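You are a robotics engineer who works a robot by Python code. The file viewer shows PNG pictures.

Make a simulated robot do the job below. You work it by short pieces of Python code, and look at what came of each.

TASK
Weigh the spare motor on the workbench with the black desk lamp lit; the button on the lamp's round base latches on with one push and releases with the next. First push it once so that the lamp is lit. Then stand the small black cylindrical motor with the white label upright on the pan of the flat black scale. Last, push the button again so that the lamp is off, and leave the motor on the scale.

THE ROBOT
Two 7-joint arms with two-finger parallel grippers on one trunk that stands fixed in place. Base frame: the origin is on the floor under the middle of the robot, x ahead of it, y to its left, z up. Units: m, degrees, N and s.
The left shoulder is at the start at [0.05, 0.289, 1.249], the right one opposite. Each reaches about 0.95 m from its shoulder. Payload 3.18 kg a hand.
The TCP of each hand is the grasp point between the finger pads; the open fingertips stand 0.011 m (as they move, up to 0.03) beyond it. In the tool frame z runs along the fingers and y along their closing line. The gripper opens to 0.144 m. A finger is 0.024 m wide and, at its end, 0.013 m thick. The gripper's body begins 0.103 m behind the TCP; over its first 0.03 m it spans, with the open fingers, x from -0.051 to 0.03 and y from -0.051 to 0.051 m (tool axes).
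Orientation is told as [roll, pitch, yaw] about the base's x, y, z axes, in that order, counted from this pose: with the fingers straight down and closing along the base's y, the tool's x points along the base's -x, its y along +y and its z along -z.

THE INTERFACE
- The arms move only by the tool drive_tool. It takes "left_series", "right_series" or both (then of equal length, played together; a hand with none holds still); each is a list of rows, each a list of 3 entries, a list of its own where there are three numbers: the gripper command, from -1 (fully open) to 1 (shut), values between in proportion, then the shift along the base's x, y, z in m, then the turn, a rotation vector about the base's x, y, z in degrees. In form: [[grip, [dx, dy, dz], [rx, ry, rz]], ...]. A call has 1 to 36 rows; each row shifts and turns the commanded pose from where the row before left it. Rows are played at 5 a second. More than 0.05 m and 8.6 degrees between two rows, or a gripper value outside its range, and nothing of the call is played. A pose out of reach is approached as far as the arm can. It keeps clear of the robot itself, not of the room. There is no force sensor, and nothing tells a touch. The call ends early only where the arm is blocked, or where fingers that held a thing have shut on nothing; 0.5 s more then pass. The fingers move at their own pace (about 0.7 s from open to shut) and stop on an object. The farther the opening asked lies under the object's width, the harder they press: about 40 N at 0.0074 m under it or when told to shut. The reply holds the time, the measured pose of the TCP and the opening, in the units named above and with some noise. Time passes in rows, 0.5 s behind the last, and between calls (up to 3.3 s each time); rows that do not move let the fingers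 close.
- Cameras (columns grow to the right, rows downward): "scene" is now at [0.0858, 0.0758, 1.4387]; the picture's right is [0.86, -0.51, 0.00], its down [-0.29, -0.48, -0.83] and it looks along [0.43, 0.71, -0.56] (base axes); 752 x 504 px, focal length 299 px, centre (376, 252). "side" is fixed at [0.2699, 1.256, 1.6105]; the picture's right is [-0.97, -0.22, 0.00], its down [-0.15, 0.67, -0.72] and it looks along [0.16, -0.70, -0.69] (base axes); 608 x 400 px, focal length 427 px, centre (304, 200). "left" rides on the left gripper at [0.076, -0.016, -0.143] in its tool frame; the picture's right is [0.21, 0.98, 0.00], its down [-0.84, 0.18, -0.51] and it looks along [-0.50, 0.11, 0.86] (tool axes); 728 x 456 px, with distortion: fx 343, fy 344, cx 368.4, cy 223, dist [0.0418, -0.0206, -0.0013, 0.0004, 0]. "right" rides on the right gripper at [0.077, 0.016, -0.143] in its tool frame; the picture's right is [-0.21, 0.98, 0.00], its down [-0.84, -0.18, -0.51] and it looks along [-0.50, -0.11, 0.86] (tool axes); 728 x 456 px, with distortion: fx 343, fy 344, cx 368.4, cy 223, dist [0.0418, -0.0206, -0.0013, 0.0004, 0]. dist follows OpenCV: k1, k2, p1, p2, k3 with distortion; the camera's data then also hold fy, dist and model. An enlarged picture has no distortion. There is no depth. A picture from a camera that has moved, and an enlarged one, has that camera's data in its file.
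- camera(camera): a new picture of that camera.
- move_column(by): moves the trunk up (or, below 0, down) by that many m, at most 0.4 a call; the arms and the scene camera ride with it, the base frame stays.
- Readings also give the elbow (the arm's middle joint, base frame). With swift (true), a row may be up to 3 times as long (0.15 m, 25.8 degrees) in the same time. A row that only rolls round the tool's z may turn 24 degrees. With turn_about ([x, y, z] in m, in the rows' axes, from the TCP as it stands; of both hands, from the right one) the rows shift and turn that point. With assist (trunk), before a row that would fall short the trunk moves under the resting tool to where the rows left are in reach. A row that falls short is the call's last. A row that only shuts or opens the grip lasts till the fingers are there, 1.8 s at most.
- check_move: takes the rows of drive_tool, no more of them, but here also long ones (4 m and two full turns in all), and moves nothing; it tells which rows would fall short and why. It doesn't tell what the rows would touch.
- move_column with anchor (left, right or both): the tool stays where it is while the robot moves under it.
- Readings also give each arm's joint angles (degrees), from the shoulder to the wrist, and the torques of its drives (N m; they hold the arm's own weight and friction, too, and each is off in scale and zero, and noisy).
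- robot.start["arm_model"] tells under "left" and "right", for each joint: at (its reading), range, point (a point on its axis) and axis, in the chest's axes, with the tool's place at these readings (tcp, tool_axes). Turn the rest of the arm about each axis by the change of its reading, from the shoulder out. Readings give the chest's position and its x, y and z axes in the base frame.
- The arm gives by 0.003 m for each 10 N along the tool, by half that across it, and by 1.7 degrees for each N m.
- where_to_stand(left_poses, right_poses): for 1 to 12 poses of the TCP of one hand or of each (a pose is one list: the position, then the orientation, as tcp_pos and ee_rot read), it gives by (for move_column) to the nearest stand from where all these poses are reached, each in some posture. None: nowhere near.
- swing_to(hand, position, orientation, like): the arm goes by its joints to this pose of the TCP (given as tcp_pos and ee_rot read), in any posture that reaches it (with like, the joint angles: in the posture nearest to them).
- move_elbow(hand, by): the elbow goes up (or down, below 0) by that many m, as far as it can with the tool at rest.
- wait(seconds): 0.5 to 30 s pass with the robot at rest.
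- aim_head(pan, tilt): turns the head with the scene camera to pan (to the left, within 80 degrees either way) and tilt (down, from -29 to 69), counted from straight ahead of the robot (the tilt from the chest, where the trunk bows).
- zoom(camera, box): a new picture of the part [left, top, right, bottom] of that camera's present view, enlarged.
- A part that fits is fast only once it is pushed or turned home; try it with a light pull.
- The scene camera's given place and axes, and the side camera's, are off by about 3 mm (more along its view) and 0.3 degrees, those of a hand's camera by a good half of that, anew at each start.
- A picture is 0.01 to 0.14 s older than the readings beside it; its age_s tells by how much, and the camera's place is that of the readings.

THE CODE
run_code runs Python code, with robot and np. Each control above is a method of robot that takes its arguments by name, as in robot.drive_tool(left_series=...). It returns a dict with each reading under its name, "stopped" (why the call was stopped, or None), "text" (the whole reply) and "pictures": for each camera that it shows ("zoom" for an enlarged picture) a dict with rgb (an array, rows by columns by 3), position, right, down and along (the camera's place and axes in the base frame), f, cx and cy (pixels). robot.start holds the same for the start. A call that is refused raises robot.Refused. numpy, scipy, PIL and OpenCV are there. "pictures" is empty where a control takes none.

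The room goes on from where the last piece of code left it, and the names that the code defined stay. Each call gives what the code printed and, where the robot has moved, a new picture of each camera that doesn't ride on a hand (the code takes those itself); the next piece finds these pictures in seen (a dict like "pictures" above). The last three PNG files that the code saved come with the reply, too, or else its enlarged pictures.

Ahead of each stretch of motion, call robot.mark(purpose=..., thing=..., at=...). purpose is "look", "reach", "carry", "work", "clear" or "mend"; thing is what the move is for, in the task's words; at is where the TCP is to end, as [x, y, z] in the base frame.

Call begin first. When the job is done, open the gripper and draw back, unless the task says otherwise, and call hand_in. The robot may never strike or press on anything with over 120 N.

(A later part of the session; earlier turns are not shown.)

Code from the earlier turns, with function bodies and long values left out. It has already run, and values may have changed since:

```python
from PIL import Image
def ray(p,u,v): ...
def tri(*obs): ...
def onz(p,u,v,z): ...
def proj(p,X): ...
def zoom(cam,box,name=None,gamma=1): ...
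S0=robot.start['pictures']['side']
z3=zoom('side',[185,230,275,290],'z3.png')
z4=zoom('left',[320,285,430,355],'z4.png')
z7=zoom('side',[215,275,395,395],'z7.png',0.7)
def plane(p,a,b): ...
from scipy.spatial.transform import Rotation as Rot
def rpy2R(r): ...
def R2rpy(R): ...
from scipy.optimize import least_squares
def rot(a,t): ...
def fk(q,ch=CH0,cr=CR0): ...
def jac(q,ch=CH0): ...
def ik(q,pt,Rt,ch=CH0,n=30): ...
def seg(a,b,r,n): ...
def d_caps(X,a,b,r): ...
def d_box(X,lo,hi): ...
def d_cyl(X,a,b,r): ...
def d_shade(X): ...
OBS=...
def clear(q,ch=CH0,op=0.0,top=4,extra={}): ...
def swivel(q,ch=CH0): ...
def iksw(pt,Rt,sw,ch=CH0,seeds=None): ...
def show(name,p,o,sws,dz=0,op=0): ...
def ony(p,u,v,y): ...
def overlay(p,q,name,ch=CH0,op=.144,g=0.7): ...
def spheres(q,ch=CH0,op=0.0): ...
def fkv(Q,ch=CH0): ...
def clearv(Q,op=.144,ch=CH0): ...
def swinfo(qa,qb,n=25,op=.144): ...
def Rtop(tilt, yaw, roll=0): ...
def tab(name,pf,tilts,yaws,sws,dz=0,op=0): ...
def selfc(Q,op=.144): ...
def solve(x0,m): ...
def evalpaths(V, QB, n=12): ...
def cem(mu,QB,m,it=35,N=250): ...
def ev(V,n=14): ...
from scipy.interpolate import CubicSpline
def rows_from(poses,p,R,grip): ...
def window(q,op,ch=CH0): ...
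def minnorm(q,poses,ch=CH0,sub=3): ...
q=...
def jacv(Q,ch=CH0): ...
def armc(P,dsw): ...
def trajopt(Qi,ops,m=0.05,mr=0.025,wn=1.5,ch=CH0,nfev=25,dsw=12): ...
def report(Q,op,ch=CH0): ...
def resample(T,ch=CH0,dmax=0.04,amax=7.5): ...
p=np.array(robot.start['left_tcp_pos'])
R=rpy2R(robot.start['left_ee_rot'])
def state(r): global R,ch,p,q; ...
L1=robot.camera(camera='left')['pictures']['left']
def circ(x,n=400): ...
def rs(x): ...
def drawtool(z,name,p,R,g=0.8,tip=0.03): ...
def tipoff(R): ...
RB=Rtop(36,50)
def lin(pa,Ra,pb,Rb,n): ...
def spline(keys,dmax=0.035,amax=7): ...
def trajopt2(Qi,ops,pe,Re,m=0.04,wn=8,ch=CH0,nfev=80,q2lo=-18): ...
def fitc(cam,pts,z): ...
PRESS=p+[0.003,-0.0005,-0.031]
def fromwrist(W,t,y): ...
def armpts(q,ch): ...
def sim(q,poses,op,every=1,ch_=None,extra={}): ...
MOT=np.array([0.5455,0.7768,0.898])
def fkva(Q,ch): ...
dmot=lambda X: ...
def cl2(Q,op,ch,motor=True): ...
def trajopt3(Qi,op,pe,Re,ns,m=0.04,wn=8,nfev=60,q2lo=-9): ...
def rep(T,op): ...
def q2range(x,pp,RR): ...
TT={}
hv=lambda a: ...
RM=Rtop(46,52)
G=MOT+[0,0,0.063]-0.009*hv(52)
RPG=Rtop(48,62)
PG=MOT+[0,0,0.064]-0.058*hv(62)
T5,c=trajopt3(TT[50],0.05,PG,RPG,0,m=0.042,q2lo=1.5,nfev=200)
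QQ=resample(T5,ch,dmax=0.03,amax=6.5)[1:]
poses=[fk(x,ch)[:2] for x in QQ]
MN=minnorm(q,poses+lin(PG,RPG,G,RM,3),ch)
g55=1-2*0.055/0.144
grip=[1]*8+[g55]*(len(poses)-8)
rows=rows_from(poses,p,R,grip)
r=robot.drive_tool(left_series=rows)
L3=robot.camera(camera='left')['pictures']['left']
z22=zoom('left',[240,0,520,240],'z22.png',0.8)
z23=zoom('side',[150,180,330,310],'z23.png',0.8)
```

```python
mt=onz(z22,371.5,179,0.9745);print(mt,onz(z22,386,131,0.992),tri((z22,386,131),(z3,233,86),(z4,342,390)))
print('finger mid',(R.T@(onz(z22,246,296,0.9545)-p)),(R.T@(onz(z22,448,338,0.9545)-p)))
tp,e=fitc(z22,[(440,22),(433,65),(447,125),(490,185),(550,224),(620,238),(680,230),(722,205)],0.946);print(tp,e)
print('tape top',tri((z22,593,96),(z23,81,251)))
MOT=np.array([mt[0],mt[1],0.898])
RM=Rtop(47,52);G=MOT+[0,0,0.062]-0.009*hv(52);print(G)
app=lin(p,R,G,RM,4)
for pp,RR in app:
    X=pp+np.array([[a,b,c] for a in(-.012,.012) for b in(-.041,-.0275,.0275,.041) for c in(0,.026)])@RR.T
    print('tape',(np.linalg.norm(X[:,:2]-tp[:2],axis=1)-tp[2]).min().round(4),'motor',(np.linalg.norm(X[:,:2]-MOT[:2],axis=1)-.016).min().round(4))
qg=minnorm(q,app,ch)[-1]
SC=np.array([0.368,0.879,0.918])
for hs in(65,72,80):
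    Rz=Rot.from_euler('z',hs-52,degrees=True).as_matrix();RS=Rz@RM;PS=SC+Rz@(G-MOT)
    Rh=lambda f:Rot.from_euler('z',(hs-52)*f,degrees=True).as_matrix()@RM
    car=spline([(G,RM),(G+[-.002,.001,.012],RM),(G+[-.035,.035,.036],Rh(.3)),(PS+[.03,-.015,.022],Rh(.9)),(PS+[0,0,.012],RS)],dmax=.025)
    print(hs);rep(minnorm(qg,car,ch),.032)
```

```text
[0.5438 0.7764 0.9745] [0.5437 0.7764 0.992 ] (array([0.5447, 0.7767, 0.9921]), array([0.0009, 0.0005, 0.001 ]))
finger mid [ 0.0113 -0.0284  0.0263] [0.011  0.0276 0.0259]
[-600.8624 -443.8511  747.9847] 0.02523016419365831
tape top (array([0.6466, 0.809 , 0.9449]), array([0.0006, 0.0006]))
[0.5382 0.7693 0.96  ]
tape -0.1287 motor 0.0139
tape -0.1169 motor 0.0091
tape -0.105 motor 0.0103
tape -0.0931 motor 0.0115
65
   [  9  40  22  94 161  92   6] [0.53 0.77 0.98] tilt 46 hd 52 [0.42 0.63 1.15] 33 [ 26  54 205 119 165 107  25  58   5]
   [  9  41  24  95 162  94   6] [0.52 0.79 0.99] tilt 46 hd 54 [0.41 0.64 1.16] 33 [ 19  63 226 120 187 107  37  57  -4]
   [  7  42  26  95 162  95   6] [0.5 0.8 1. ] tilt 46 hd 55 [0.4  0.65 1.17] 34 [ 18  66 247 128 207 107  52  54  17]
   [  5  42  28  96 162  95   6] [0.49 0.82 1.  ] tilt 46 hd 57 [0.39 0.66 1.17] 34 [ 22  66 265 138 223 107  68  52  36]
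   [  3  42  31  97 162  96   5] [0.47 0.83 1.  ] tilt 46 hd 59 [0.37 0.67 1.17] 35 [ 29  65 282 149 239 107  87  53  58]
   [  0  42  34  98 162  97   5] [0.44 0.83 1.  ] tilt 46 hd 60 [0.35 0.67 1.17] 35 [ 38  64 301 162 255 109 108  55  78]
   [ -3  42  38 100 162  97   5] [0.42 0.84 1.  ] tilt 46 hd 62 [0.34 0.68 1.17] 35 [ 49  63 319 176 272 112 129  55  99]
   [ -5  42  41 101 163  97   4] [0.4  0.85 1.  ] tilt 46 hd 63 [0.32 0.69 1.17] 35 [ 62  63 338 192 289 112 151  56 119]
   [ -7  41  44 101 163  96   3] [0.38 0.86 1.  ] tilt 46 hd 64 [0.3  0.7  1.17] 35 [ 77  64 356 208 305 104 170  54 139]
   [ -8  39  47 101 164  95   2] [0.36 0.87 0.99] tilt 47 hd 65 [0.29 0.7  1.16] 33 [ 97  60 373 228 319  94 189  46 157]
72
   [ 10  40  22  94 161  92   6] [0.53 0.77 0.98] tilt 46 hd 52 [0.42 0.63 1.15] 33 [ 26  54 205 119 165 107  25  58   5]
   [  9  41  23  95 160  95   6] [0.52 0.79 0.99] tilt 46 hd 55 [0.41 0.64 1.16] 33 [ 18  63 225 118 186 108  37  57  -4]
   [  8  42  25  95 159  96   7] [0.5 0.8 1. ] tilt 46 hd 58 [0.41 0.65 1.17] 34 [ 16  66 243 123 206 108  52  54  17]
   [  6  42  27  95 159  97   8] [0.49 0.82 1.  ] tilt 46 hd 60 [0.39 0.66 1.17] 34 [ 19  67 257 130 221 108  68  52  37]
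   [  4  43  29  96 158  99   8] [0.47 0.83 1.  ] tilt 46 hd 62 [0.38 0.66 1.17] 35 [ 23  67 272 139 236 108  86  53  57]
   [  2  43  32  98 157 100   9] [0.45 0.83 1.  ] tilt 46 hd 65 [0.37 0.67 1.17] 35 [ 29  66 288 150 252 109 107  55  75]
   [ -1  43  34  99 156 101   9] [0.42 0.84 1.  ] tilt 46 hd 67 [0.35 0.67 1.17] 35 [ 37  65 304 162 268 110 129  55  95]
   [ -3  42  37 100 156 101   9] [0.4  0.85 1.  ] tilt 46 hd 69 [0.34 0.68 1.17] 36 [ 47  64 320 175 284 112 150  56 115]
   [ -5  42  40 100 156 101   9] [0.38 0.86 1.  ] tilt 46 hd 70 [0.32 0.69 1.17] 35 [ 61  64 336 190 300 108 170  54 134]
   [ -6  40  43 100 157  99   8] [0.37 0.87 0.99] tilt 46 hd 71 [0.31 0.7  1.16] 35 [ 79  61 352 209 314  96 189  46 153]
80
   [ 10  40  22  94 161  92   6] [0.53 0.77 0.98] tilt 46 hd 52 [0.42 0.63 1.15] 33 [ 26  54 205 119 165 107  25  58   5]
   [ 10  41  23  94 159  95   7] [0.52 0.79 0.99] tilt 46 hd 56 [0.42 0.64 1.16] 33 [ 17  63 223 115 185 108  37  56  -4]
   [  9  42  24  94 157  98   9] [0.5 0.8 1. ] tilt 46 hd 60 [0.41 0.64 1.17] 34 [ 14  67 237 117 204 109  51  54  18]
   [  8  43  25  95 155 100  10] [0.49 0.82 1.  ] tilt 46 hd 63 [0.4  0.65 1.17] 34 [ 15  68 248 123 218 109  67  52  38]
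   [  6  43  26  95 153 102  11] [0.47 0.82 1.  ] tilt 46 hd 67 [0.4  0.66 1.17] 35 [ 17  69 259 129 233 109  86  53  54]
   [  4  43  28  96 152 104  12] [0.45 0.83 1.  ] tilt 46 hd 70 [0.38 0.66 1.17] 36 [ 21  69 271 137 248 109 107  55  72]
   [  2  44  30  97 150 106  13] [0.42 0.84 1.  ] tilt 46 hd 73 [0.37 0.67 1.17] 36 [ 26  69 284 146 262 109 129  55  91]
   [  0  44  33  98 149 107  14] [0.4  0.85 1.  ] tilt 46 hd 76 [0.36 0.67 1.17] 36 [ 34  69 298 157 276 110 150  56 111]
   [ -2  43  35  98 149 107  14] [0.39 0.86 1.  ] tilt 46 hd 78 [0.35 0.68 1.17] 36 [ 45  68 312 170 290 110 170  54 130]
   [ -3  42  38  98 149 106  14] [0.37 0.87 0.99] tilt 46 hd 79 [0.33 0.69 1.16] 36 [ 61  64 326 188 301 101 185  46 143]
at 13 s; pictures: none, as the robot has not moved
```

```python
X=np.array([onz(z22,*a,0.9455)[:2] for a in [(440,22),(433,65),(447,125),(490,185),(550,224),(620,238),(680,230),(722,205)]])
f=least_squares(lambda x:np.linalg.norm(X-x[:2],axis=1)-x[2],[0.646,0.809,0.057]);tp=f.x;print(tp,np.abs(f.fun).max())
OBS['tape']=lambda X:d_cyl(X,[tp[0],tp[1],0.898],[tp[0],tp[1],0.946],tp[2])
HG=53;RM=Rtop(52,HG);G=MOT+[0,0,0.058]-0.009*hv(HG);print(G)
app=lin(p,R,G,RM,4)
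for pp,RR in app:
    X=pp+np.array([[a,b,c] for a in(-.012,.012) for b in(-.041,-.0275,.0275,.041) for c in(0,.026)])@RR.T
    print('tape',(np.linalg.norm(X[:,:2]-tp[:2],axis=1)-tp[2]).min().round(4),'motor',(np.linalg.norm(X[:,:2]-MOT[:2],axis=1)-.016).min().round(4))
MN=minnorm(q,app,ch);rep(MN,.055);qg=MN[-1];print([OBS['bench'](armpts(x,ch)).min().round(3) for x in MN])
for hs in(70,):
    Rz=Rot.from_euler('z',hs-HG,degrees=True).as_matrix();RS=Rz@RM;PS=SC+Rz@(G-MOT)
    Rh=lambda f:Rot.from_euler('z',(hs-HG)*f,degrees=True).as_matrix()@RM
    car=spline([(G,RM),(G+[-.002,.001,.012],RM),(G+[-.035,.035,.036],Rh(.3)),(PS+[.03,-.015,.022],Rh(.9)),(PS+[0,0,.012],RS)],dmax=.025)
    print(hs);rep(minnorm(qg,car,ch),.032)
print(robot.check_move(left_series=rows_from(app+car,p,R,g55))['text'])
```

```text
[0.6462 0.8099 0.0577] 0.000607230918894322
[0.5384 0.7692 0.956 ]
tape 0.0436 motor 0.0139
tape 0.0338 motor 0.0092
tape 0.0241 motor 0.0106
tape 0.0148 motor 0.0115
   [  8  35  17  99 148  98  15] [0.52 0.74 0.96] tilt 48 hd 59 [0.43 0.57 1.13] 32 [ 38  38 171 118 128 118  45  43  35]
   [  8  35  19  98 151  93  14] [0.53 0.75 0.96] tilt 49 hd 57 [0.43 0.59 1.12] 32 [ 46  36 178 127 132 113  35  39  27]
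   [  8  35  20  96 154  88  13] [0.53 0.76 0.96] tilt 50 hd 55 [0.42 0.6  1.12] 31 [ 53  34 185 136 136 107  25  39  23]
   [  7  35  21  94 158  83  12] [0.54 0.77 0.96] tilt 51 hd 52 [0.42 0.61 1.11] 31 [ 61  33 192 146 141 102  16  43  24]
[np.float64(0.036), np.float64(0.036), np.float64(0.036), np.float64(0.037)]
70
   [  7  37  22  96 158  86  11] [0.53 0.77 0.97] tilt 51 hd 53 [0.41 0.61 1.13] 32 [ 45  45 201 134 157 104  27  56   5]
   [  7  38  24  96 158  88  11] [0.52 0.79 0.99] tilt 51 hd 55 [0.41 0.63 1.14] 33 [ 38  50 221 131 178 104  39  54  -3]
   [  6  39  26  97 157  90  11] [0.5  0.8  0.99] tilt 51 hd 58 [0.4  0.64 1.15] 33 [ 36  53 238 135 198 103  54  51  17]
   [  4  40  28  97 157  91  12] [0.49 0.82 0.99] tilt 51 hd 60 [0.39 0.64 1.15] 34 [ 39  53 254 143 213 102  70  49  37]
   [  2  40  30  98 156  92  12] [0.47 0.83 1.  ] tilt 51 hd 62 [0.37 0.65 1.15] 34 [ 42  53 269 152 229 103  89  50  54]
   [ -1  40  33 100 156  93  12] [0.44 0.83 1.  ] tilt 51 hd 64 [0.36 0.66 1.15] 34 [ 47  52 286 162 245 104 110  52  74]
   [ -3  39  35 101 156  93  12] [0.42 0.84 1.  ] tilt 51 hd 66 [0.34 0.66 1.15] 35 [ 54  52 303 174 262 104 131  52  94]
   [ -5  39  38 102 156  94  12] [0.4  0.85 1.  ] tilt 51 hd 67 [0.33 0.67 1.15] 35 [ 64  53 320 187 279 101 153  53 115]
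   [ -7  38  41 102 156  93  11] [0.38 0.86 1.  ] tilt 51 hd 69 [0.31 0.68 1.15] 35 [ 76  54 336 202 295  93 173  51 134]
   [ -9  37  43 102 157  91  11] [0.36 0.87 0.99] tilt 51 hd 69 [0.3  0.68 1.14] 34 [ 94  54 352 221 309  81 191  43 153]
every row is in reach
at 13 s; pictures: scene, side
```

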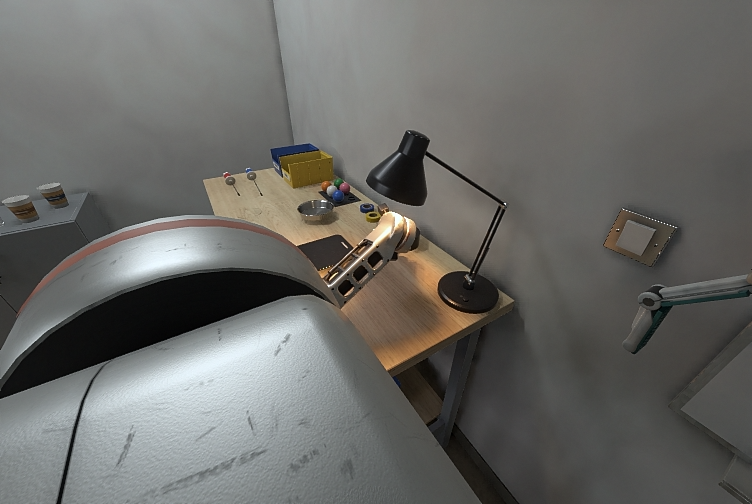

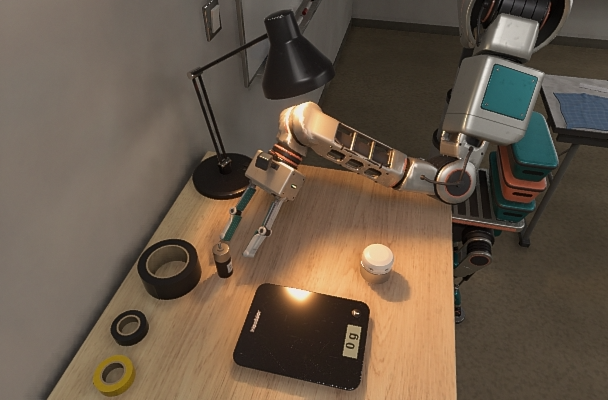

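```python
G=MOT+[0,0,0.058]-0.007*hv(HG)
rv=Rot.from_matrix(RM@R.T).as_rotvec()
app=[(p+(G-p)*s,Rot.from_rotvec(rv*s).as_matrix()@R) for s in(.3,.62,.87,1,1,1)]
robot.mark(purpose='reach',thing='small black cylindrical motor with the white label',at=G.round(4).tolist())
r=robot.drive_tool(left_series=rows_from(app[:4],p,R,g55)+[[g55,[0,0,0],[0,0,0]],[1,[0,0,0],[0,0,0]]]);state(r);print(G)
L4=robot.camera(camera='left')['pictures']['left']
z24=zoom('left',[260,60,500,280],'z24.png',0.8)
z25=zoom('side',[170,200,300,295],'z25.png',0.8)
print(proj(z24,MOT+[0,0,0.094]),proj(z24,MOT+[0,0,0.0765]),proj(z25,MOT+[0,0,0.094]))
```

```text
t: 15.4
left_tcp_pos: [0.5401, 0.7729, 0.9554]
left_ee_rot: [0.2, 52.2, -126.9]
left_opening: 0.0314
left_joint angles: [7.3, 35.6, 21.4, 94.2, 158.1, 82.5, 12.8]
left_joint torques: [16.1, 22.3, 4.93, 9.01, -0.64, -0.58, 0.15]
left_elbow: [0.1142, 0.5112, 1.0064]
right_tcp_pos: [0.4179, 0.0298, 1.2361]
right_ee_rot: [0.0, 0.1, -0.1]
right_opening: 0.1435
right_joint angles: [125.2, 6.8, -97.4, 93.4, -87.8, 103.7, -129.4]
right_joint torques: [16.86, 5.4, 9.07, -4.06, 0.03, 0.25, -0.31]
right_elbow: [0.3504, -0.3006, 1.4911]
left joints allow a turn about the tool's z of: [200.0, -120.0]
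trunk travel left (down, up): [-0.368, 0.002]
chest position: [0.0297, 0.0009, 1.2876]
chest axes: [[1.0, 0.0, -0.0023], [0.0, 1.0, 0.0], [0.0023, 0.0, 1.0]]
head pan, tilt: [59.0, 34.2]
stopped None swivel 32 fk err [-0.0021 -0.      0.    ] 0.11 [(0.022, 'f1', 'tape'), (0.031, 'upper', 'bench'), (0.05, 'f2', 'tape'), (0.06, 'wrist', 'shade')]
[0.5396 0.7708 0.956 ]
[381.6316 204.0236] [363.0462 248.2405] [240.6807 179.5718]
at 15 s; pictures: scene, side, z24.png, z25.png
```

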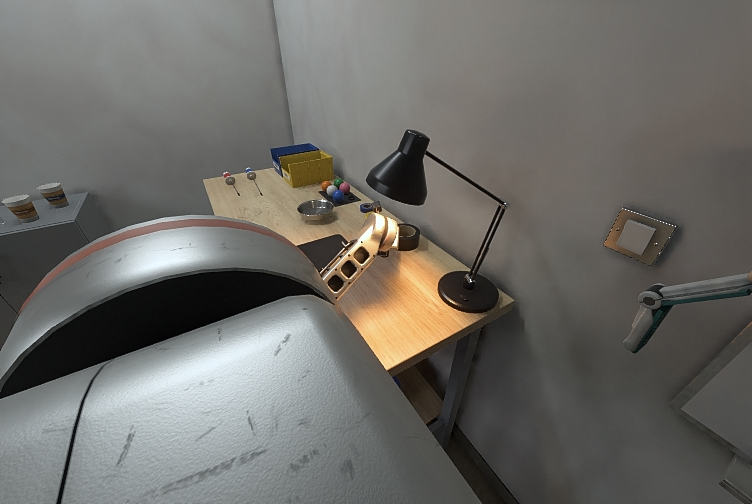

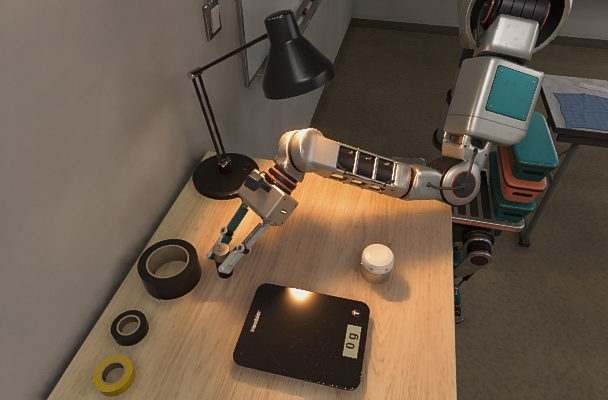

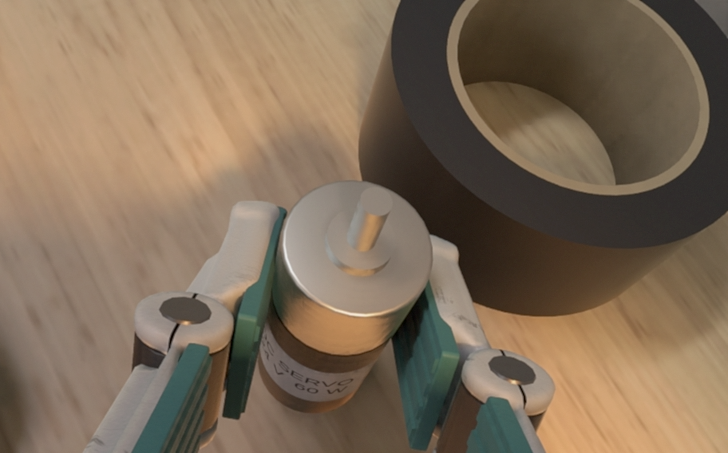

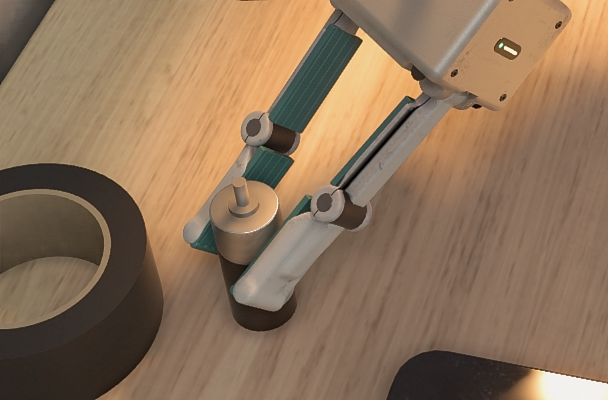

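```python
PGR=p.copy();hs=70;SC=np.array([0.37,0.879,0.918])
Rz=Rot.from_euler('z',hs-HG,degrees=True).as_matrix();RS=Rz@RM;PS=SC+Rz@(G-MOT)
Rh=lambda f:Rot.from_euler('z',(hs-HG)*f,degrees=True).as_matrix()@RM
car=[(G+[0,0,.011],RM)]+spline([(G+[0,0,.011],RM),(G+[-.008,.008,.026],Rh(.05)),(G+[-.035,.035,.038],Rh(.3)),(PS+[.03,-.015,.022],Rh(.9)),(PS+[0,0,.014],RS)],dmax=.028)+[(PS+[0,0,.007],RS)]
print(cl2(minnorm(q,car,ch),.032,ch,False)[0].min(0))
robot.mark(purpose='carry',thing='small black cylindrical motor with the white label',at=PS.round(4).tolist())
r=robot.drive_tool(left_series=rows_from(car,G,RM,1));state(r);print(PS)
L5=robot.camera(camera='left')['pictures']['left'];Image.fromarray(L5['rgb']).save('left5.png')
z26=zoom('left',[260,60,500,280],'z26.png',0.8)
z27=zoom('side',[215,265,395,395],'z27.png',0.7)
```

```text
[0.0337 0.0432 0.1944 0.1285 0.1479 0.0788 0.0199 0.0378]
t: 18.0
left_tcp_pos: [0.3675, 0.8738, 0.9819]
left_ee_rot: [-0.1, 52.1, -110.1]
left_opening: 0.0314
left_joint angles: [-2.5, 32.2, 45.7, 101.0, 153.2, 90.1, 4.2]
left_joint torques: [10.69, 25.88, 4.64, 10.36, -0.83, -1.12, 0.26]
left_elbow: [0.0621, 0.5012, 0.991]
right_tcp_pos: [0.4183, 0.0301, 1.2359]
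right_ee_rot: [0.0, 0.1, -0.1]
right_opening: 0.1435
right_joint angles: [125.1, 6.8, -97.4, 93.5, -87.8, 103.6, -129.3]
right_joint torques: [17.71, 5.43, 9.03, -4.86, -0.01, 0.22, -0.31]
right_elbow: [0.3504, -0.3006, 1.4911]
left joints allow a turn about the tool's z of: [200.0, -310.0]
trunk travel left (down, up): [-0.368, 0.002]
chest position: [0.0302, 0.0009, 1.2877]
chest axes: [[1.0, 0.0001, -0.0029], [-0.0001, 1.0, -0.0002], [0.0029, 0.0002, 1.0]]
head pan, tilt: [59.0, 34.2]
stopped None swivel 25 fk err [-0.0003  0.0007  0.0001] 0.15 [(0.023, 'upper', 'bench'), (0.071, 'fore', 'bench'), (0.077, 'wrist', 'jar'), (0.081, 'fore', 'jar')]
[0.3676 0.8724 0.976 ]
at 18 s; pictures: scene, side, left5.png, z26.png, z27.png
```

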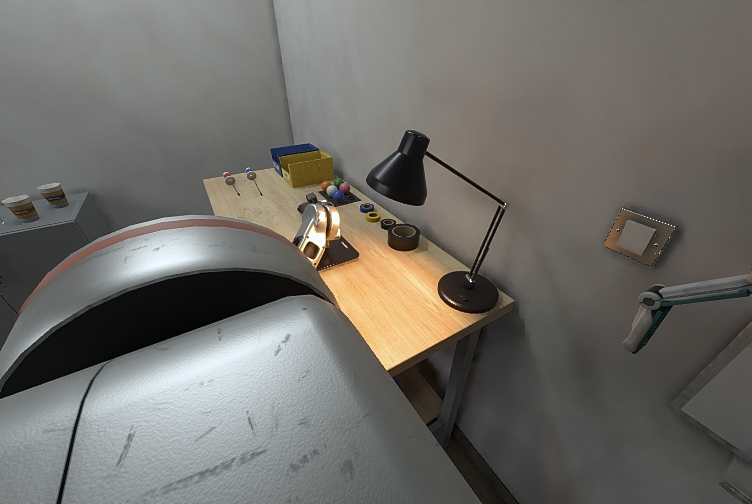

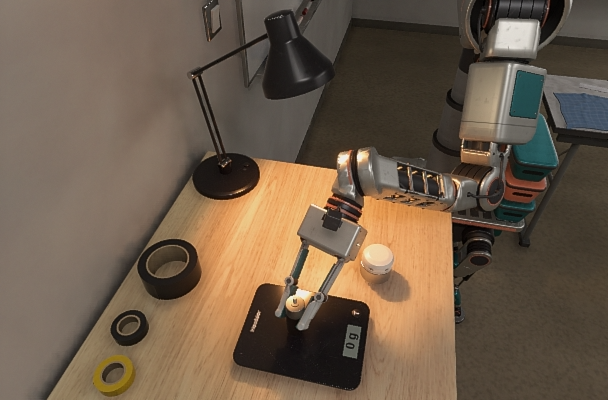

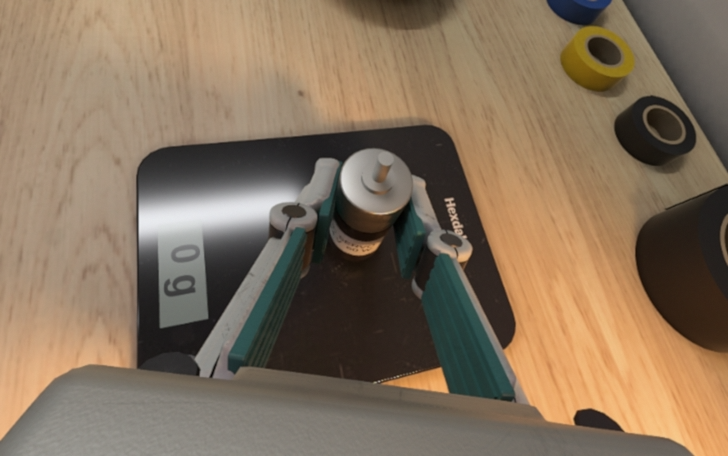

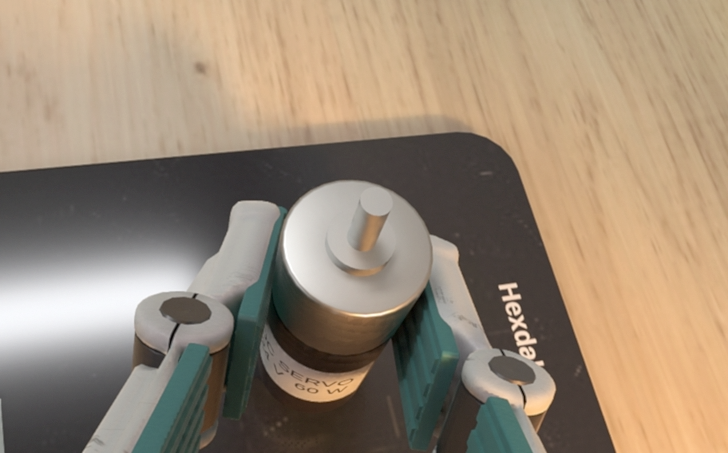

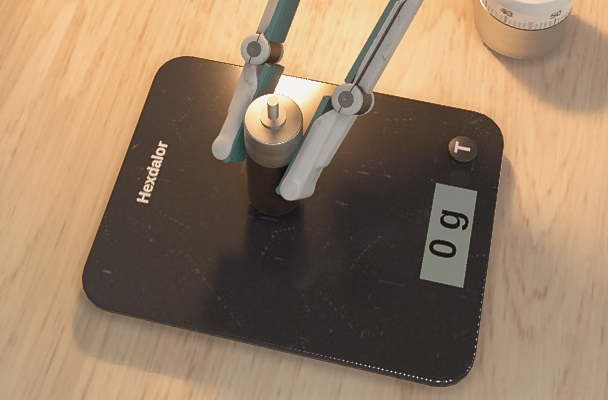

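```python
print('scale top',tri((L5,208,319),(z7,447,165)),tri((L5,160,327),(z7,492,173)))
robot.mark(purpose='carry',thing='small black cylindrical motor with the white label',at=PS.round(4).tolist())
r=robot.drive_tool(left_series=[[1,[0,0,-0.0045],[0,0,0]],[1,[0,0,-0.0028],[0,0,0]]]);state(r)
z27=zoom('side',[215,265,395,395],'z27.png',0.7)
```

```text
scale top (array([0.2817, 0.8481, 0.9171]), array([0.0009, 0.0009])) (array([0.2579, 0.8486, 0.9188]), array([0.0004, 0.0004]))
t: 18.9
left_tcp_pos: [0.3665, 0.8737, 0.9761]
left_ee_rot: [-0.1, 52.1, -110.2]
left_opening: 0.0314
left_joint angles: [-2.5, 31.4, 45.9, 100.5, 153.4, 88.8, 4.5]
left_joint torques: [10.82, 24.96, 3.93, 10.61, -0.73, -1.17, 0.14]
left_elbow: [0.0571, 0.4978, 0.9902]
right_tcp_pos: [0.418, 0.03, 1.236]
right_ee_rot: [0.0, 0.1, -0.1]
right_opening: 0.1435
right_joint angles: [125.2, 6.8, -97.4, 93.5, -87.8, 103.6, -129.3]
right_joint torques: [16.99, 5.79, 8.91, -4.33, 0.0, 0.19, -0.24]
right_elbow: [0.3504, -0.3006, 1.4911]
left joints allow a turn about the tool's z of: [200.0, -310.0]
trunk travel left (down, up): [-0.368, 0.002]
chest position: [0.0299, 0.0008, 1.2878]
chest axes: [[1.0, 0.0, -0.0026], [0.0, 1.0, -0.0002], [0.0026, 0.0002, 1.0]]
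head pan, tilt: [59.0, 34.2]
stopped None swivel 25 fk err [-0.0003  0.0007 -0.0017] 0.1 [(0.02, 'upper', 'bench'), (0.067, 'fore', 'bench'), (0.07, 'wrist', 'jar'), (0.077, 'fore', 'jar')]
at 19 s; pictures: scene, side, z27.png
```

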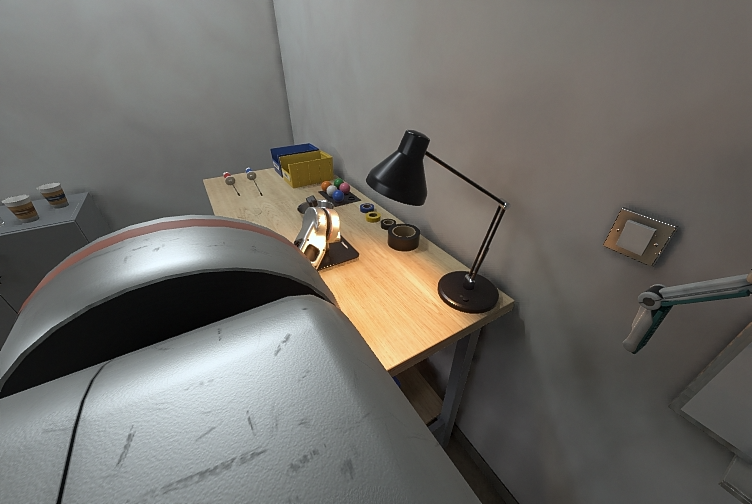

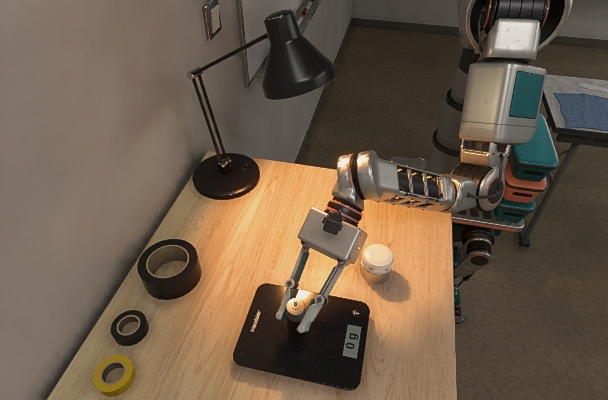

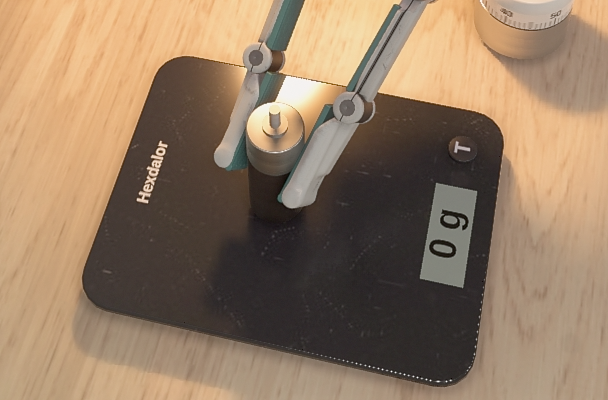

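```python
z28=zoom('side',[260,285,360,351],'z28.png',0.45)
z29=zoom('left',[260,60,500,280],'z29.png',0.6)
print('tip',tri((z27,275,115),(z29,376,200)))
# bench height from the motor's foot in earlier pictures
def foot(cam,uv):
    t=np.linspace(0,6.283,720);best=[]
    for z in np.arange(.892,.906,.00025):
        C=proj(cam,np.c_[c0[0]+.016*np.cos(t),c0[1]+.016*np.sin(t),np.full(720,z)]);d=proj(cam,[c0[0],c0[1],z])-proj(cam,[c0[0],c0[1],z+.05]);d/=np.linalg.norm(d)
        best.append((abs((C@d).max()-np.array(uv)@d),z))
    return min(best)
c0=onz(z3,241.5,125,.9746);print(foot(z3,(279,322)))
c0=onz(z4,341.5,333,.9746);print(foot(z4,(338,82)))
c0=onz(z22,371.5,179,.9746);print(foot(z22,(320,346)))
print('corner near',tri((S0,451,186),(L1,43,41)))
```

```text
tip (array([0.3704, 0.8811, 1.0076]), array([0.0001, 0.0001]))
(np.float64(0.04074354036652039), np.float64(0.9004999999999991))
(np.float64(0.07922878566429858), np.float64(0.900749999999999))
(np.float64(0.04224784342071075), np.float64(0.9017499999999989))
corner near (array([0.0902, 0.4008, 0.8994]), array([0., 0.]))
at 19 s; pictures: z28.png, z29.png
```

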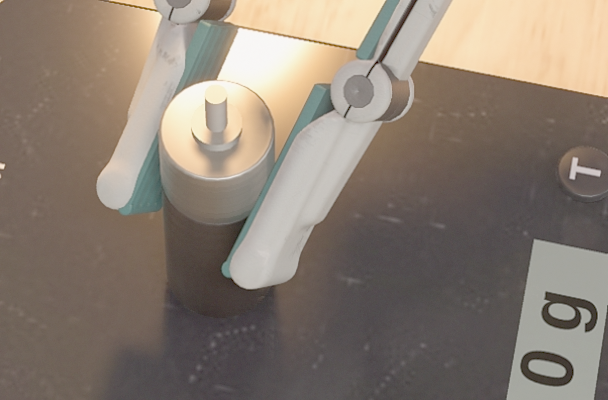

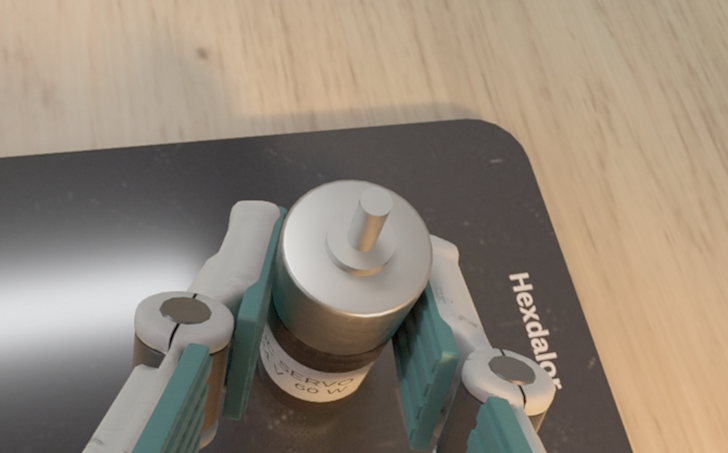

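```python
PS2=PS+[0,0,-0.0035]
robot.mark(purpose='carry',thing='small black cylindrical motor with the white label',at=PS2.round(4).tolist())
r=robot.drive_tool(left_series=[[1,[0,0,-0.0032],[0,0,0]]]);state(r)
z27=zoom('side',[215,265,395,395],'z27.png',0.7)
```

```text
t: 19.4
left_tcp_pos: [0.3671, 0.8735, 0.9732]
left_ee_rot: [0.0, 52.2, -110.1]
left_opening: 0.0314
left_joint angles: [-2.4, 31.2, 45.9, 100.3, 153.4, 88.2, 4.7]
left_joint torques: [10.21, 23.19, 4.02, 9.2, -0.52, -0.83, 0.17]
left_elbow: [0.0595, 0.4957, 0.986]
right_tcp_pos: [0.4178, 0.0297, 1.2361]
right_ee_rot: [0.0, 0.1, -0.1]
right_opening: 0.1435
right_joint angles: [125.2, 6.8, -97.4, 93.5, -87.8, 103.6, -129.3]
right_joint torques: [16.83, 5.66, 8.81, -4.99, -0.02, 0.18, -0.31]
right_elbow: [0.3504, -0.3006, 1.4911]
left joints allow a turn about the tool's z of: [200.0, -310.0]
trunk travel left (down, up): [-0.368, 0.002]
chest position: [0.0298, 0.0005, 1.2878]
chest axes: [[1.0, 0.0, -0.0025], [0.0, 1.0, 0.0001], [0.0025, -0.0001, 1.0]]
head pan, tilt: [59.0, 34.2]
stopped None swivel 24 fk err [-0.0004  0.0013  0.0002] 0.12 [(0.02, 'upper', 'bench'), (0.066, 'fore', 'bench'), (0.069, 'wrist', 'jar'), (0.076, 'fore', 'jar')]
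at 19 s; pictures: scene, side, z27.png
```

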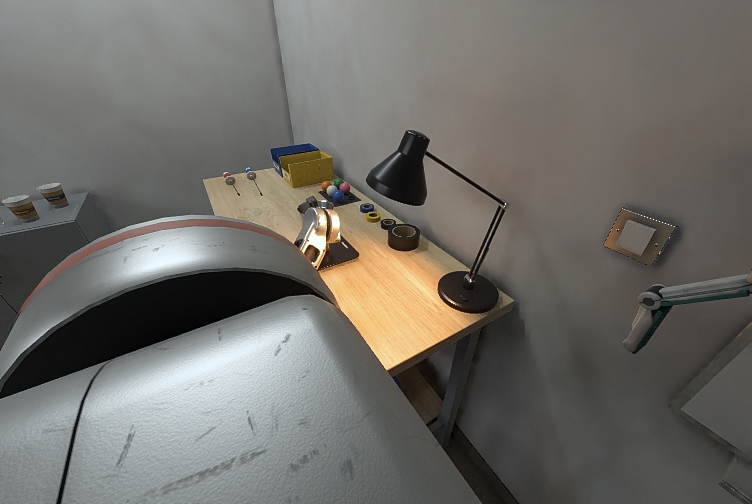

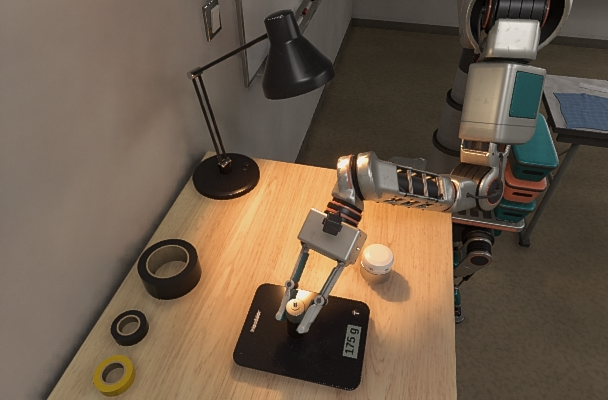

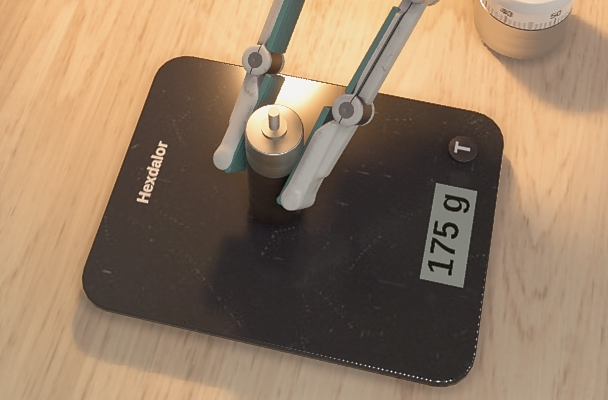

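```python
OBS['bench']=lambda X:d_box(X,[0.09,0.398,0.5],[0.74,1.7,0.9005])
MOT2=np.array([0.3703,0.881,0.918]);dmot=lambda X:d_cyl(X,MOT2,MOT2+[0,0,0.092],0.016)+0.01
BK=PS2-0.065*hv(70)+[0,0,0.012]
back=[(PS2+(BK-PS2)*s,RS) for s in(.2,.55,1)]
qb=minnorm(q,back,ch);rep(qb,.06);qb=qb[-1]
PRE2=PRESS+[0.0003,0,0.028]
Qi=np.vstack([np.linspace(qb,T5[-2],5)[:-1],T5[-2::-1]])
T6,c=trajopt3(Qi,0.01,PRE2,RB,0,m=0.04,q2lo=0,nfev=200);print(c);rep(T6,0.01)
```

```text
[ -4  30  46 103 152  91   5] [0.36 0.86 0.97] tilt 51 hd 69 [0.3  0.67 1.13] 25 [100  21 346 225 299  66 175  30  37]
   [ -6  29  45 108 151  94   4] [0.36 0.84 0.98] tilt 51 hd 69 [0.29 0.65 1.13] 26 [ 95  21 344 220 291  62 180  34  48]
   [ -9  27  45 114 148  98   4] [0.35 0.81 0.98] tilt 51 hd 69 [0.28 0.63 1.14] 27 [ 90  25 341 216 283  62 189  39  71]
0.08641402204973939
   [ -9  27  45 114 148  98   4] [0.35 0.81 0.98] tilt 51 hd 69 [0.28 0.63 1.14] 27 [ 90  25 341 216 283  62 213  39  61]
   [ -8  34  38 111 143 102   0] [0.37 0.82 1.  ] tilt 54 hd 74 [0.32 0.62 1.15] 33 [ 64  36 311 183 267  81 193  51  44]
   [ -3  37  31 107 136 104   0] [0.4  0.82 1.01] tilt 57 hd 78 [0.35 0.61 1.14] 35 [ 52  38 273 156 248 101 171  60  42]
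   [  2  38  23 102 128 105   3] [0.42 0.82 1.01] tilt 61 hd 81 [0.39 0.6  1.13] 35 [ 47  39 231 138 218 109 146  66  61]
   [  8  37  16  98 120 106   6] [0.45 0.81 1.02] tilt 65 hd 84 [0.43 0.58 1.12] 34 [ 45  39 187 125 183 112 120  69  89]
   [ 14  34  10  93 112 109   8] [0.48 0.79 1.02] tilt 68 hd 87 [0.47 0.56 1.11] 32 [ 41  39 142 111 150 124  98  74 122]
   [ 19  31   6  90 104 113   9] [0.5  0.76 1.02] tilt 69 hd 89 [0.5  0.53 1.1 ] 29 [ 40  39 102  93 124 140  83  84 156]
   [ 24  27   3  87  97 118   7] [0.52 0.73 1.01] tilt 68 hd 91 [0.53 0.49 1.11] 25 [ 41  39  71  75 106 153  80 102 193]
   [ 27  23   2  87  91 124   3] [0.53 0.69 1.01] tilt 65 hd 92 [0.55 0.46 1.12] 20 [ 40  39  55  64  96 173  90 128 231]
   [ 29  18   2  89  87 129  -1] [0.54 0.65 1.01] tilt 61 hd 92 [0.55 0.43 1.13] 15 [ 40  39  49  52  93 196 115 161 270]
   [ 29  13   3  93  84 133  -6] [0.55 0.6  1.01] tilt 56 hd 89 [0.55 0.4  1.15] 10 [ 43  42  43  40  82 222 148 196 308]
   [ 29   9   4  98  83 136 -12] [0.55 0.56 1.01] tilt 51 hd 85 [0.54 0.37 1.16] 6 [ 48  38  40  40  62 248 184 232 345]
   [ 28   6   4 103  84 138 -16] [0.56 0.53 1.  ] tilt 46 hd 78 [0.52 0.35 1.18] 3 [ 56  39  48  49  55 268 219 267 381]
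   [ 26   4   4 108  90 138 -18] [0.56 0.49 1.  ] tilt 42 hd 69 [0.5  0.33 1.18] 2 [ 66  40  44  62  50 278 246 297 414]
   [ 25   4   4 109  98 137 -17] [0.57 0.47 0.99] tilt 38 hd 59 [0.49 0.33 1.19] 2 [ 77  38  35  69  41 279 265 323 443]
   [ 26   4   5 106 109 131 -15] [0.6  0.45 0.97] tilt 35 hd 50 [0.5  0.34 1.18] 2 [ 97  38  21  62  26 275 271 342 461]
at 19 s; pictures: none, as the robot has not moved
```

```python
g60=1-2*0.058/0.144
BK=PS2-0.068*hv(70)+[0,0,0.035]
back=[(PS2+(BK-PS2)*s,RS) for s in(.15,.45,.8,1)]
qb=minnorm(q,back,ch);rep(qb,.06);print([OBS['bench'](armpts(x,ch)).min().round(3) for x in qb])
robot.mark(purpose='clear',thing='small black cylindrical motor with the white label',at=BK.round(4).tolist())
r=robot.drive_tool(left_series=[[g60,[0,0,0],[0,0,0]]]+rows_from(back,PS2,RS,g60));state(r)
z30=zoom('side',[215,265,395,395],'z30.png',0.7)
L6=robot.camera(camera='left')['pictures']['left'];Image.fromarray(L6['rgb']).save('left6.png')
```

```text
[ -4  31  46 103 152  91   4] [0.36 0.86 0.98] tilt 51 hd 69 [0.3  0.68 1.13] 25 [ 99  23 347 224 301  70 175  33  36]
   [ -6  30  46 108 151  95   4] [0.36 0.84 0.99] tilt 51 hd 69 [0.29 0.66 1.14] 26 [ 88  24 347 215 296  72 180  43  45]
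   [ -8  30  45 113 149 100   3] [0.35 0.82 1.  ] tilt 51 hd 69 [0.28 0.64 1.16] 28 [ 78  28 346 207 293  79 189  55  62]
   [ -9  30  45 116 148 103   3] [0.34 0.81 1.01] tilt 51 hd 69 [0.28 0.62 1.16] 29 [ 73  32 344 203 292  82 195  62  73]
[np.float64(0.022), np.float64(0.023), np.float64(0.028), np.float64(0.032)]
t: 21.4
left_tcp_pos: [0.3427, 0.8089, 1.0061]
left_ee_rot: [0.1, 52.4, -110.0]
left_opening: 0.0574
left_joint angles: [-9.6, 29.7, 45.4, 116.5, 148.4, 102.3, 3.8]
left_joint torques: [6.5, 21.9, 4.41, 9.13, -0.75, -0.67, 0.15]
left_elbow: [0.0204, 0.4875, 0.9823]
right_tcp_pos: [0.4177, 0.03, 1.236]
right_ee_rot: [0.0, 0.1, 0.0]
right_opening: 0.1435
right_joint angles: [125.2, 6.8, -97.4, 93.5, -87.8, 103.7, -129.4]
right_joint torques: [17.4, 5.38, 8.99, -4.78, -0.06, 0.25, -0.38]
right_elbow: [0.3504, -0.3006, 1.4911]
left joints allow a turn about the tool's z of: [210.0, -110.0]
trunk travel left (down, up): [-0.368, 0.002]
chest position: [0.0297, 0.0007, 1.2873]
chest axes: [[1.0, 0.0, -0.0023], [0.0, 1.0, -0.0001], [0.0023, 0.0001, 1.0]]
head pan, tilt: [59.0, 34.2]
stopped None swivel 29 fk err [-0.0001  0.001  -0.0002] 0.04 [(0.033, 'upper', 'bench'), (0.073, 'fore', 'bench'), (0.074, 'wrist', 'shade'), (0.08, 'wrist', 'jar')]
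at 21 s; pictures: scene, side, z30.png, left6.png
```

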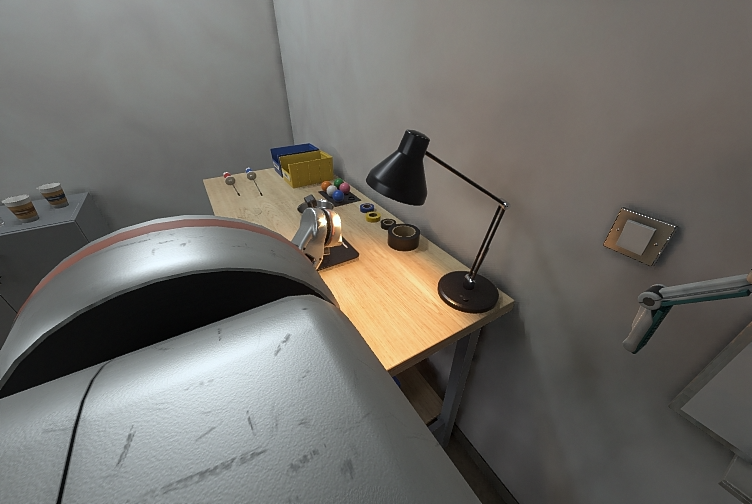

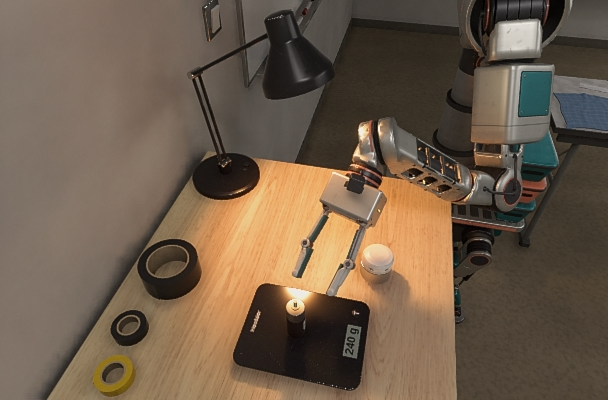

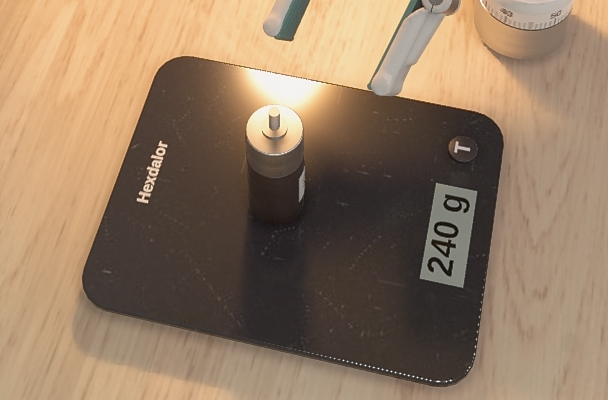

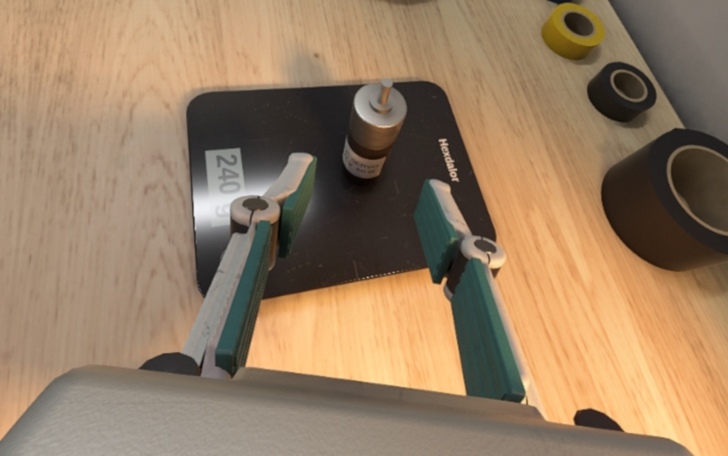

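```python
dmot=lambda X:d_cyl(X,MOT2,MOT2+[0,0,0.092],0.016)-0.01
Qi=T6.copy();Qi[0]=q
T7,c=trajopt3(Qi,0.01,PRE2,RB,0,m=0.04,q2lo=0,nfev=200);print(c)
QQ=resample(T7,ch,dmax=0.032,amax=6.5)[1:];poses=[fk(x,ch)[:2] for x in QQ];poses[-1]=(PRE2,RB)
dmot=lambda X:d_cyl(X,MOT2,MOT2+[0,0,0.092],0.016)-0.02
MN=minnorm(q,poses+[(PRESS,RB)],ch);rep(MN[:4],0.058);rep(MN[4:],0.0);print([float(OBS['bench'](armpts(x,ch)).min().round(3)) for x in MN])
rows=rows_from(poses,p,R,1);print(len(rows),robot.check_move(left_series=rows+rows_from([(PRESS,RB)],PRE2,RB,1))['text'])
```

```text
0.07993938535107599
   [ -8  33  39 115 144 105   3] [0.36 0.81 1.01] tilt 53 hd 72 [0.3  0.61 1.16] 32 [ 56  37 320 180 272  91 178  63  30]
   [ -5  37  32 111 137 107   3] [0.39 0.8  1.02] tilt 56 hd 76 [0.34 0.6  1.15] 35 [ 43  38 281 152 248 105 153  64  20]
   [  0  38  24 107 130 108   5] [0.42 0.8  1.02] tilt 60 hd 79 [0.38 0.59 1.14] 37 [ 40  39 237 132 221 117 126  66  28]
   [  6  38  16 101 121 108   8] [0.45 0.79 1.02] tilt 64 hd 82 [0.42 0.57 1.13] 36 [ 40  40 192 121 186 115 100  70  50]
   [ 12  36   9  96 113 110  11] [0.48 0.78 1.02] tilt 68 hd 85 [0.46 0.55 1.11] 35 [ 39  40 147 111 152 122 104  78 101]
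   [ 18  33   4  91 105 113  12] [0.5  0.76 1.02] tilt 70 hd 88 [0.49 0.52 1.1 ] 32 [ 41  40 107  98 125 135  89  87 132]
   [ 22  30   1  88  99 117  11] [0.52 0.73 1.02] tilt 69 hd 90 [0.52 0.5  1.1 ] 29 [ 40  40  77  84 107 143  83 100 161]
   [ 25  26   0  86  94 122   9] [0.53 0.71 1.02] tilt 68 hd 91 [0.54 0.47 1.11] 25 [ 40  41  59  73  96 156  87 119 189]
   [ 28  23  -1  87  89 126   6] [0.54 0.68 1.02] tilt 66 hd 92 [0.55 0.45 1.12] 22 [ 40  40  49  66  94 172  99 141 217]
   [ 29  20   0  88  85 130   2] [0.54 0.65 1.02] tilt 63 hd 92 [0.55 0.42 1.13] 18 [ 40  39  46  50  96 190 118 165 244]
   [ 29  16   0  91  83 133  -2] [0.55 0.62 1.01] tilt 60 hd 91 [0.55 0.4  1.14] 14 [ 42  40  46  41  89 208 141 190 270]
   [ 29  13   1  95  81 136  -7] [0.55 0.59 1.01] tilt 56 hd 88 [0.54 0.38 1.15] 11 [ 45  40  39  39  79 227 167 216 298]
   [ 29   9   2  99  81 138 -11] [0.55 0.56 1.01] tilt 52 hd 84 [0.53 0.36 1.17] 7 [ 51  37  41  42  68 247 193 243 326]
   [ 28   7   2 103  82 139 -15] [0.55 0.53 1.01] tilt 48 hd 79 [0.52 0.34 1.18] 5 [ 59  38  51  50  61 262 220 270 354]
   [ 26   5   2 106  86 140 -17] [0.56 0.5  1.  ] tilt 45 hd 72 [0.51 0.33 1.18] 4 [ 67  37  53  61  56 271 242 294 380]
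   [ 25   5   2 109  92 139 -18] [0.57 0.48 1.  ] tilt 41 hd 65 [0.5  0.33 1.19] 4 [ 74  36  45  69  50 273 260 315 403]
   [ 25   5   2 109  99 138 -17] [0.58 0.46 0.99] tilt 38 hd 57 [0.49 0.33 1.19] 4 [ 82  34  36  70  41 270 272 333 424]
   [ 26   6   3 106 110 132 -14] [0.6  0.46 0.97] tilt 35 hd 49 [0.51 0.34 1.18] 4 [ 97  33  19  62  25 264 272 345 431]
   [ 23   5   4 104 114 125  -8] [0.6  0.46 0.95] tilt 35 hd 49 [0.5  0.34 1.15] 3 [112  17  18  80  -3 269 272 343 429]
[0.037, 0.037, 0.038, 0.038, 0.038, 0.038, 0.039, 0.039, 0.04, 0.046, 0.049, 0.048, 0.045, 0.038, 0.036, 0.034, 0.032, 0.032, 0.026]
18 every row is in reach
at 21 s; pictures: scene, side
```

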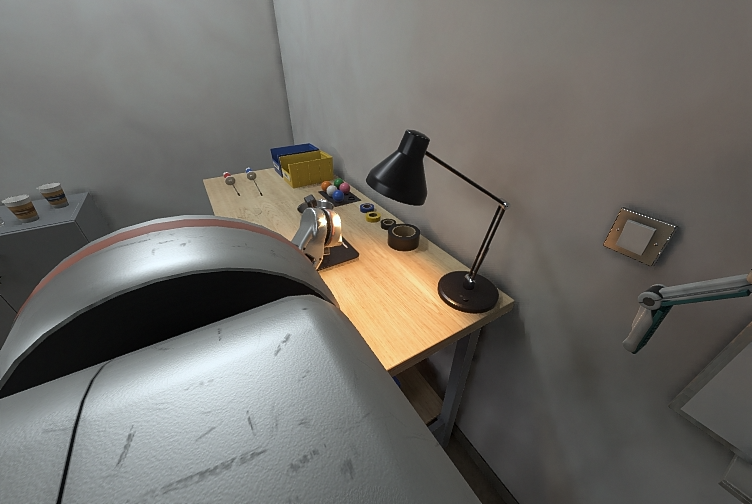

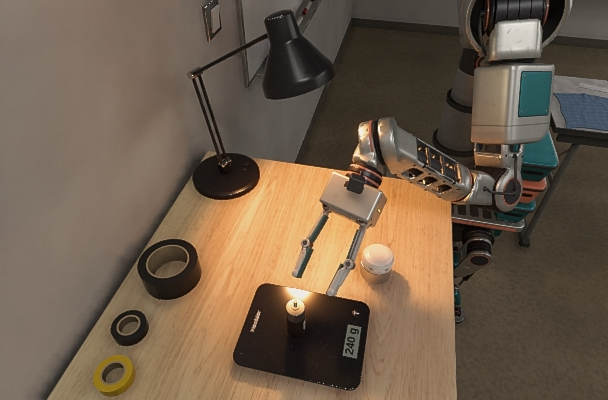

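```python
robot.mark(purpose='reach',thing="button on the lamp's round base",at=PRE2.round(4).tolist())
r=robot.drive_tool(left_series=rows);state(r);print(PRE2)
z31=zoom('side',[200,125,300,195],'z31.png',0.7)
z32=zoom('side',[215,265,395,395],'z32.png',0.7)
```

```text
t: 25.5
left_tcp_pos: [0.601, 0.4557, 0.9744]
left_ee_rot: [0.2, 35.5, -129.9]
left_opening: 0.0
left_joint angles: [26.3, 6.2, 3.6, 105.7, 110.3, 132.5, -14.1]
left_joint torques: [23.03, 4.68, -0.2, 9.23, -0.39, -0.59, 0.11]
left_elbow: [0.2383, 0.3329, 0.9774]
right_tcp_pos: [0.4177, 0.0298, 1.2362]
right_ee_rot: [0.0, 0.0, -0.1]
right_opening: 0.1435
right_joint angles: [125.2, 6.8, -97.4, 93.5, -87.8, 103.7, -129.4]
right_joint torques: [16.48, 5.5, 9.32, -4.65, 0.03, 0.18, -0.3]
right_elbow: [0.3504, -0.3006, 1.4911]
left joints allow a turn about the tool's z of: [210.0, -70.0]
trunk travel left (down, up): [-0.368, 0.002]
chest position: [0.0304, -0.0003, 1.2874]
chest axes: [[1.0, 0.0, -0.0022], [0.0, 1.0, 0.0], [0.0022, 0.0, 1.0]]
head pan, tilt: [59.0, 34.2]
stopped None swivel 4 fk err [ 0.0002 -0.0002  0.0001] 0.19 [(0.022, 'f1', 'larm1'), (0.026, 'f2', 'larm1'), (0.028, 'upper', 'bench'), (0.031, 'f1', 'lbase')]
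[0.6    0.4554 0.9738]
at 26 s; pictures: scene, side, z31.png, z32.png
```

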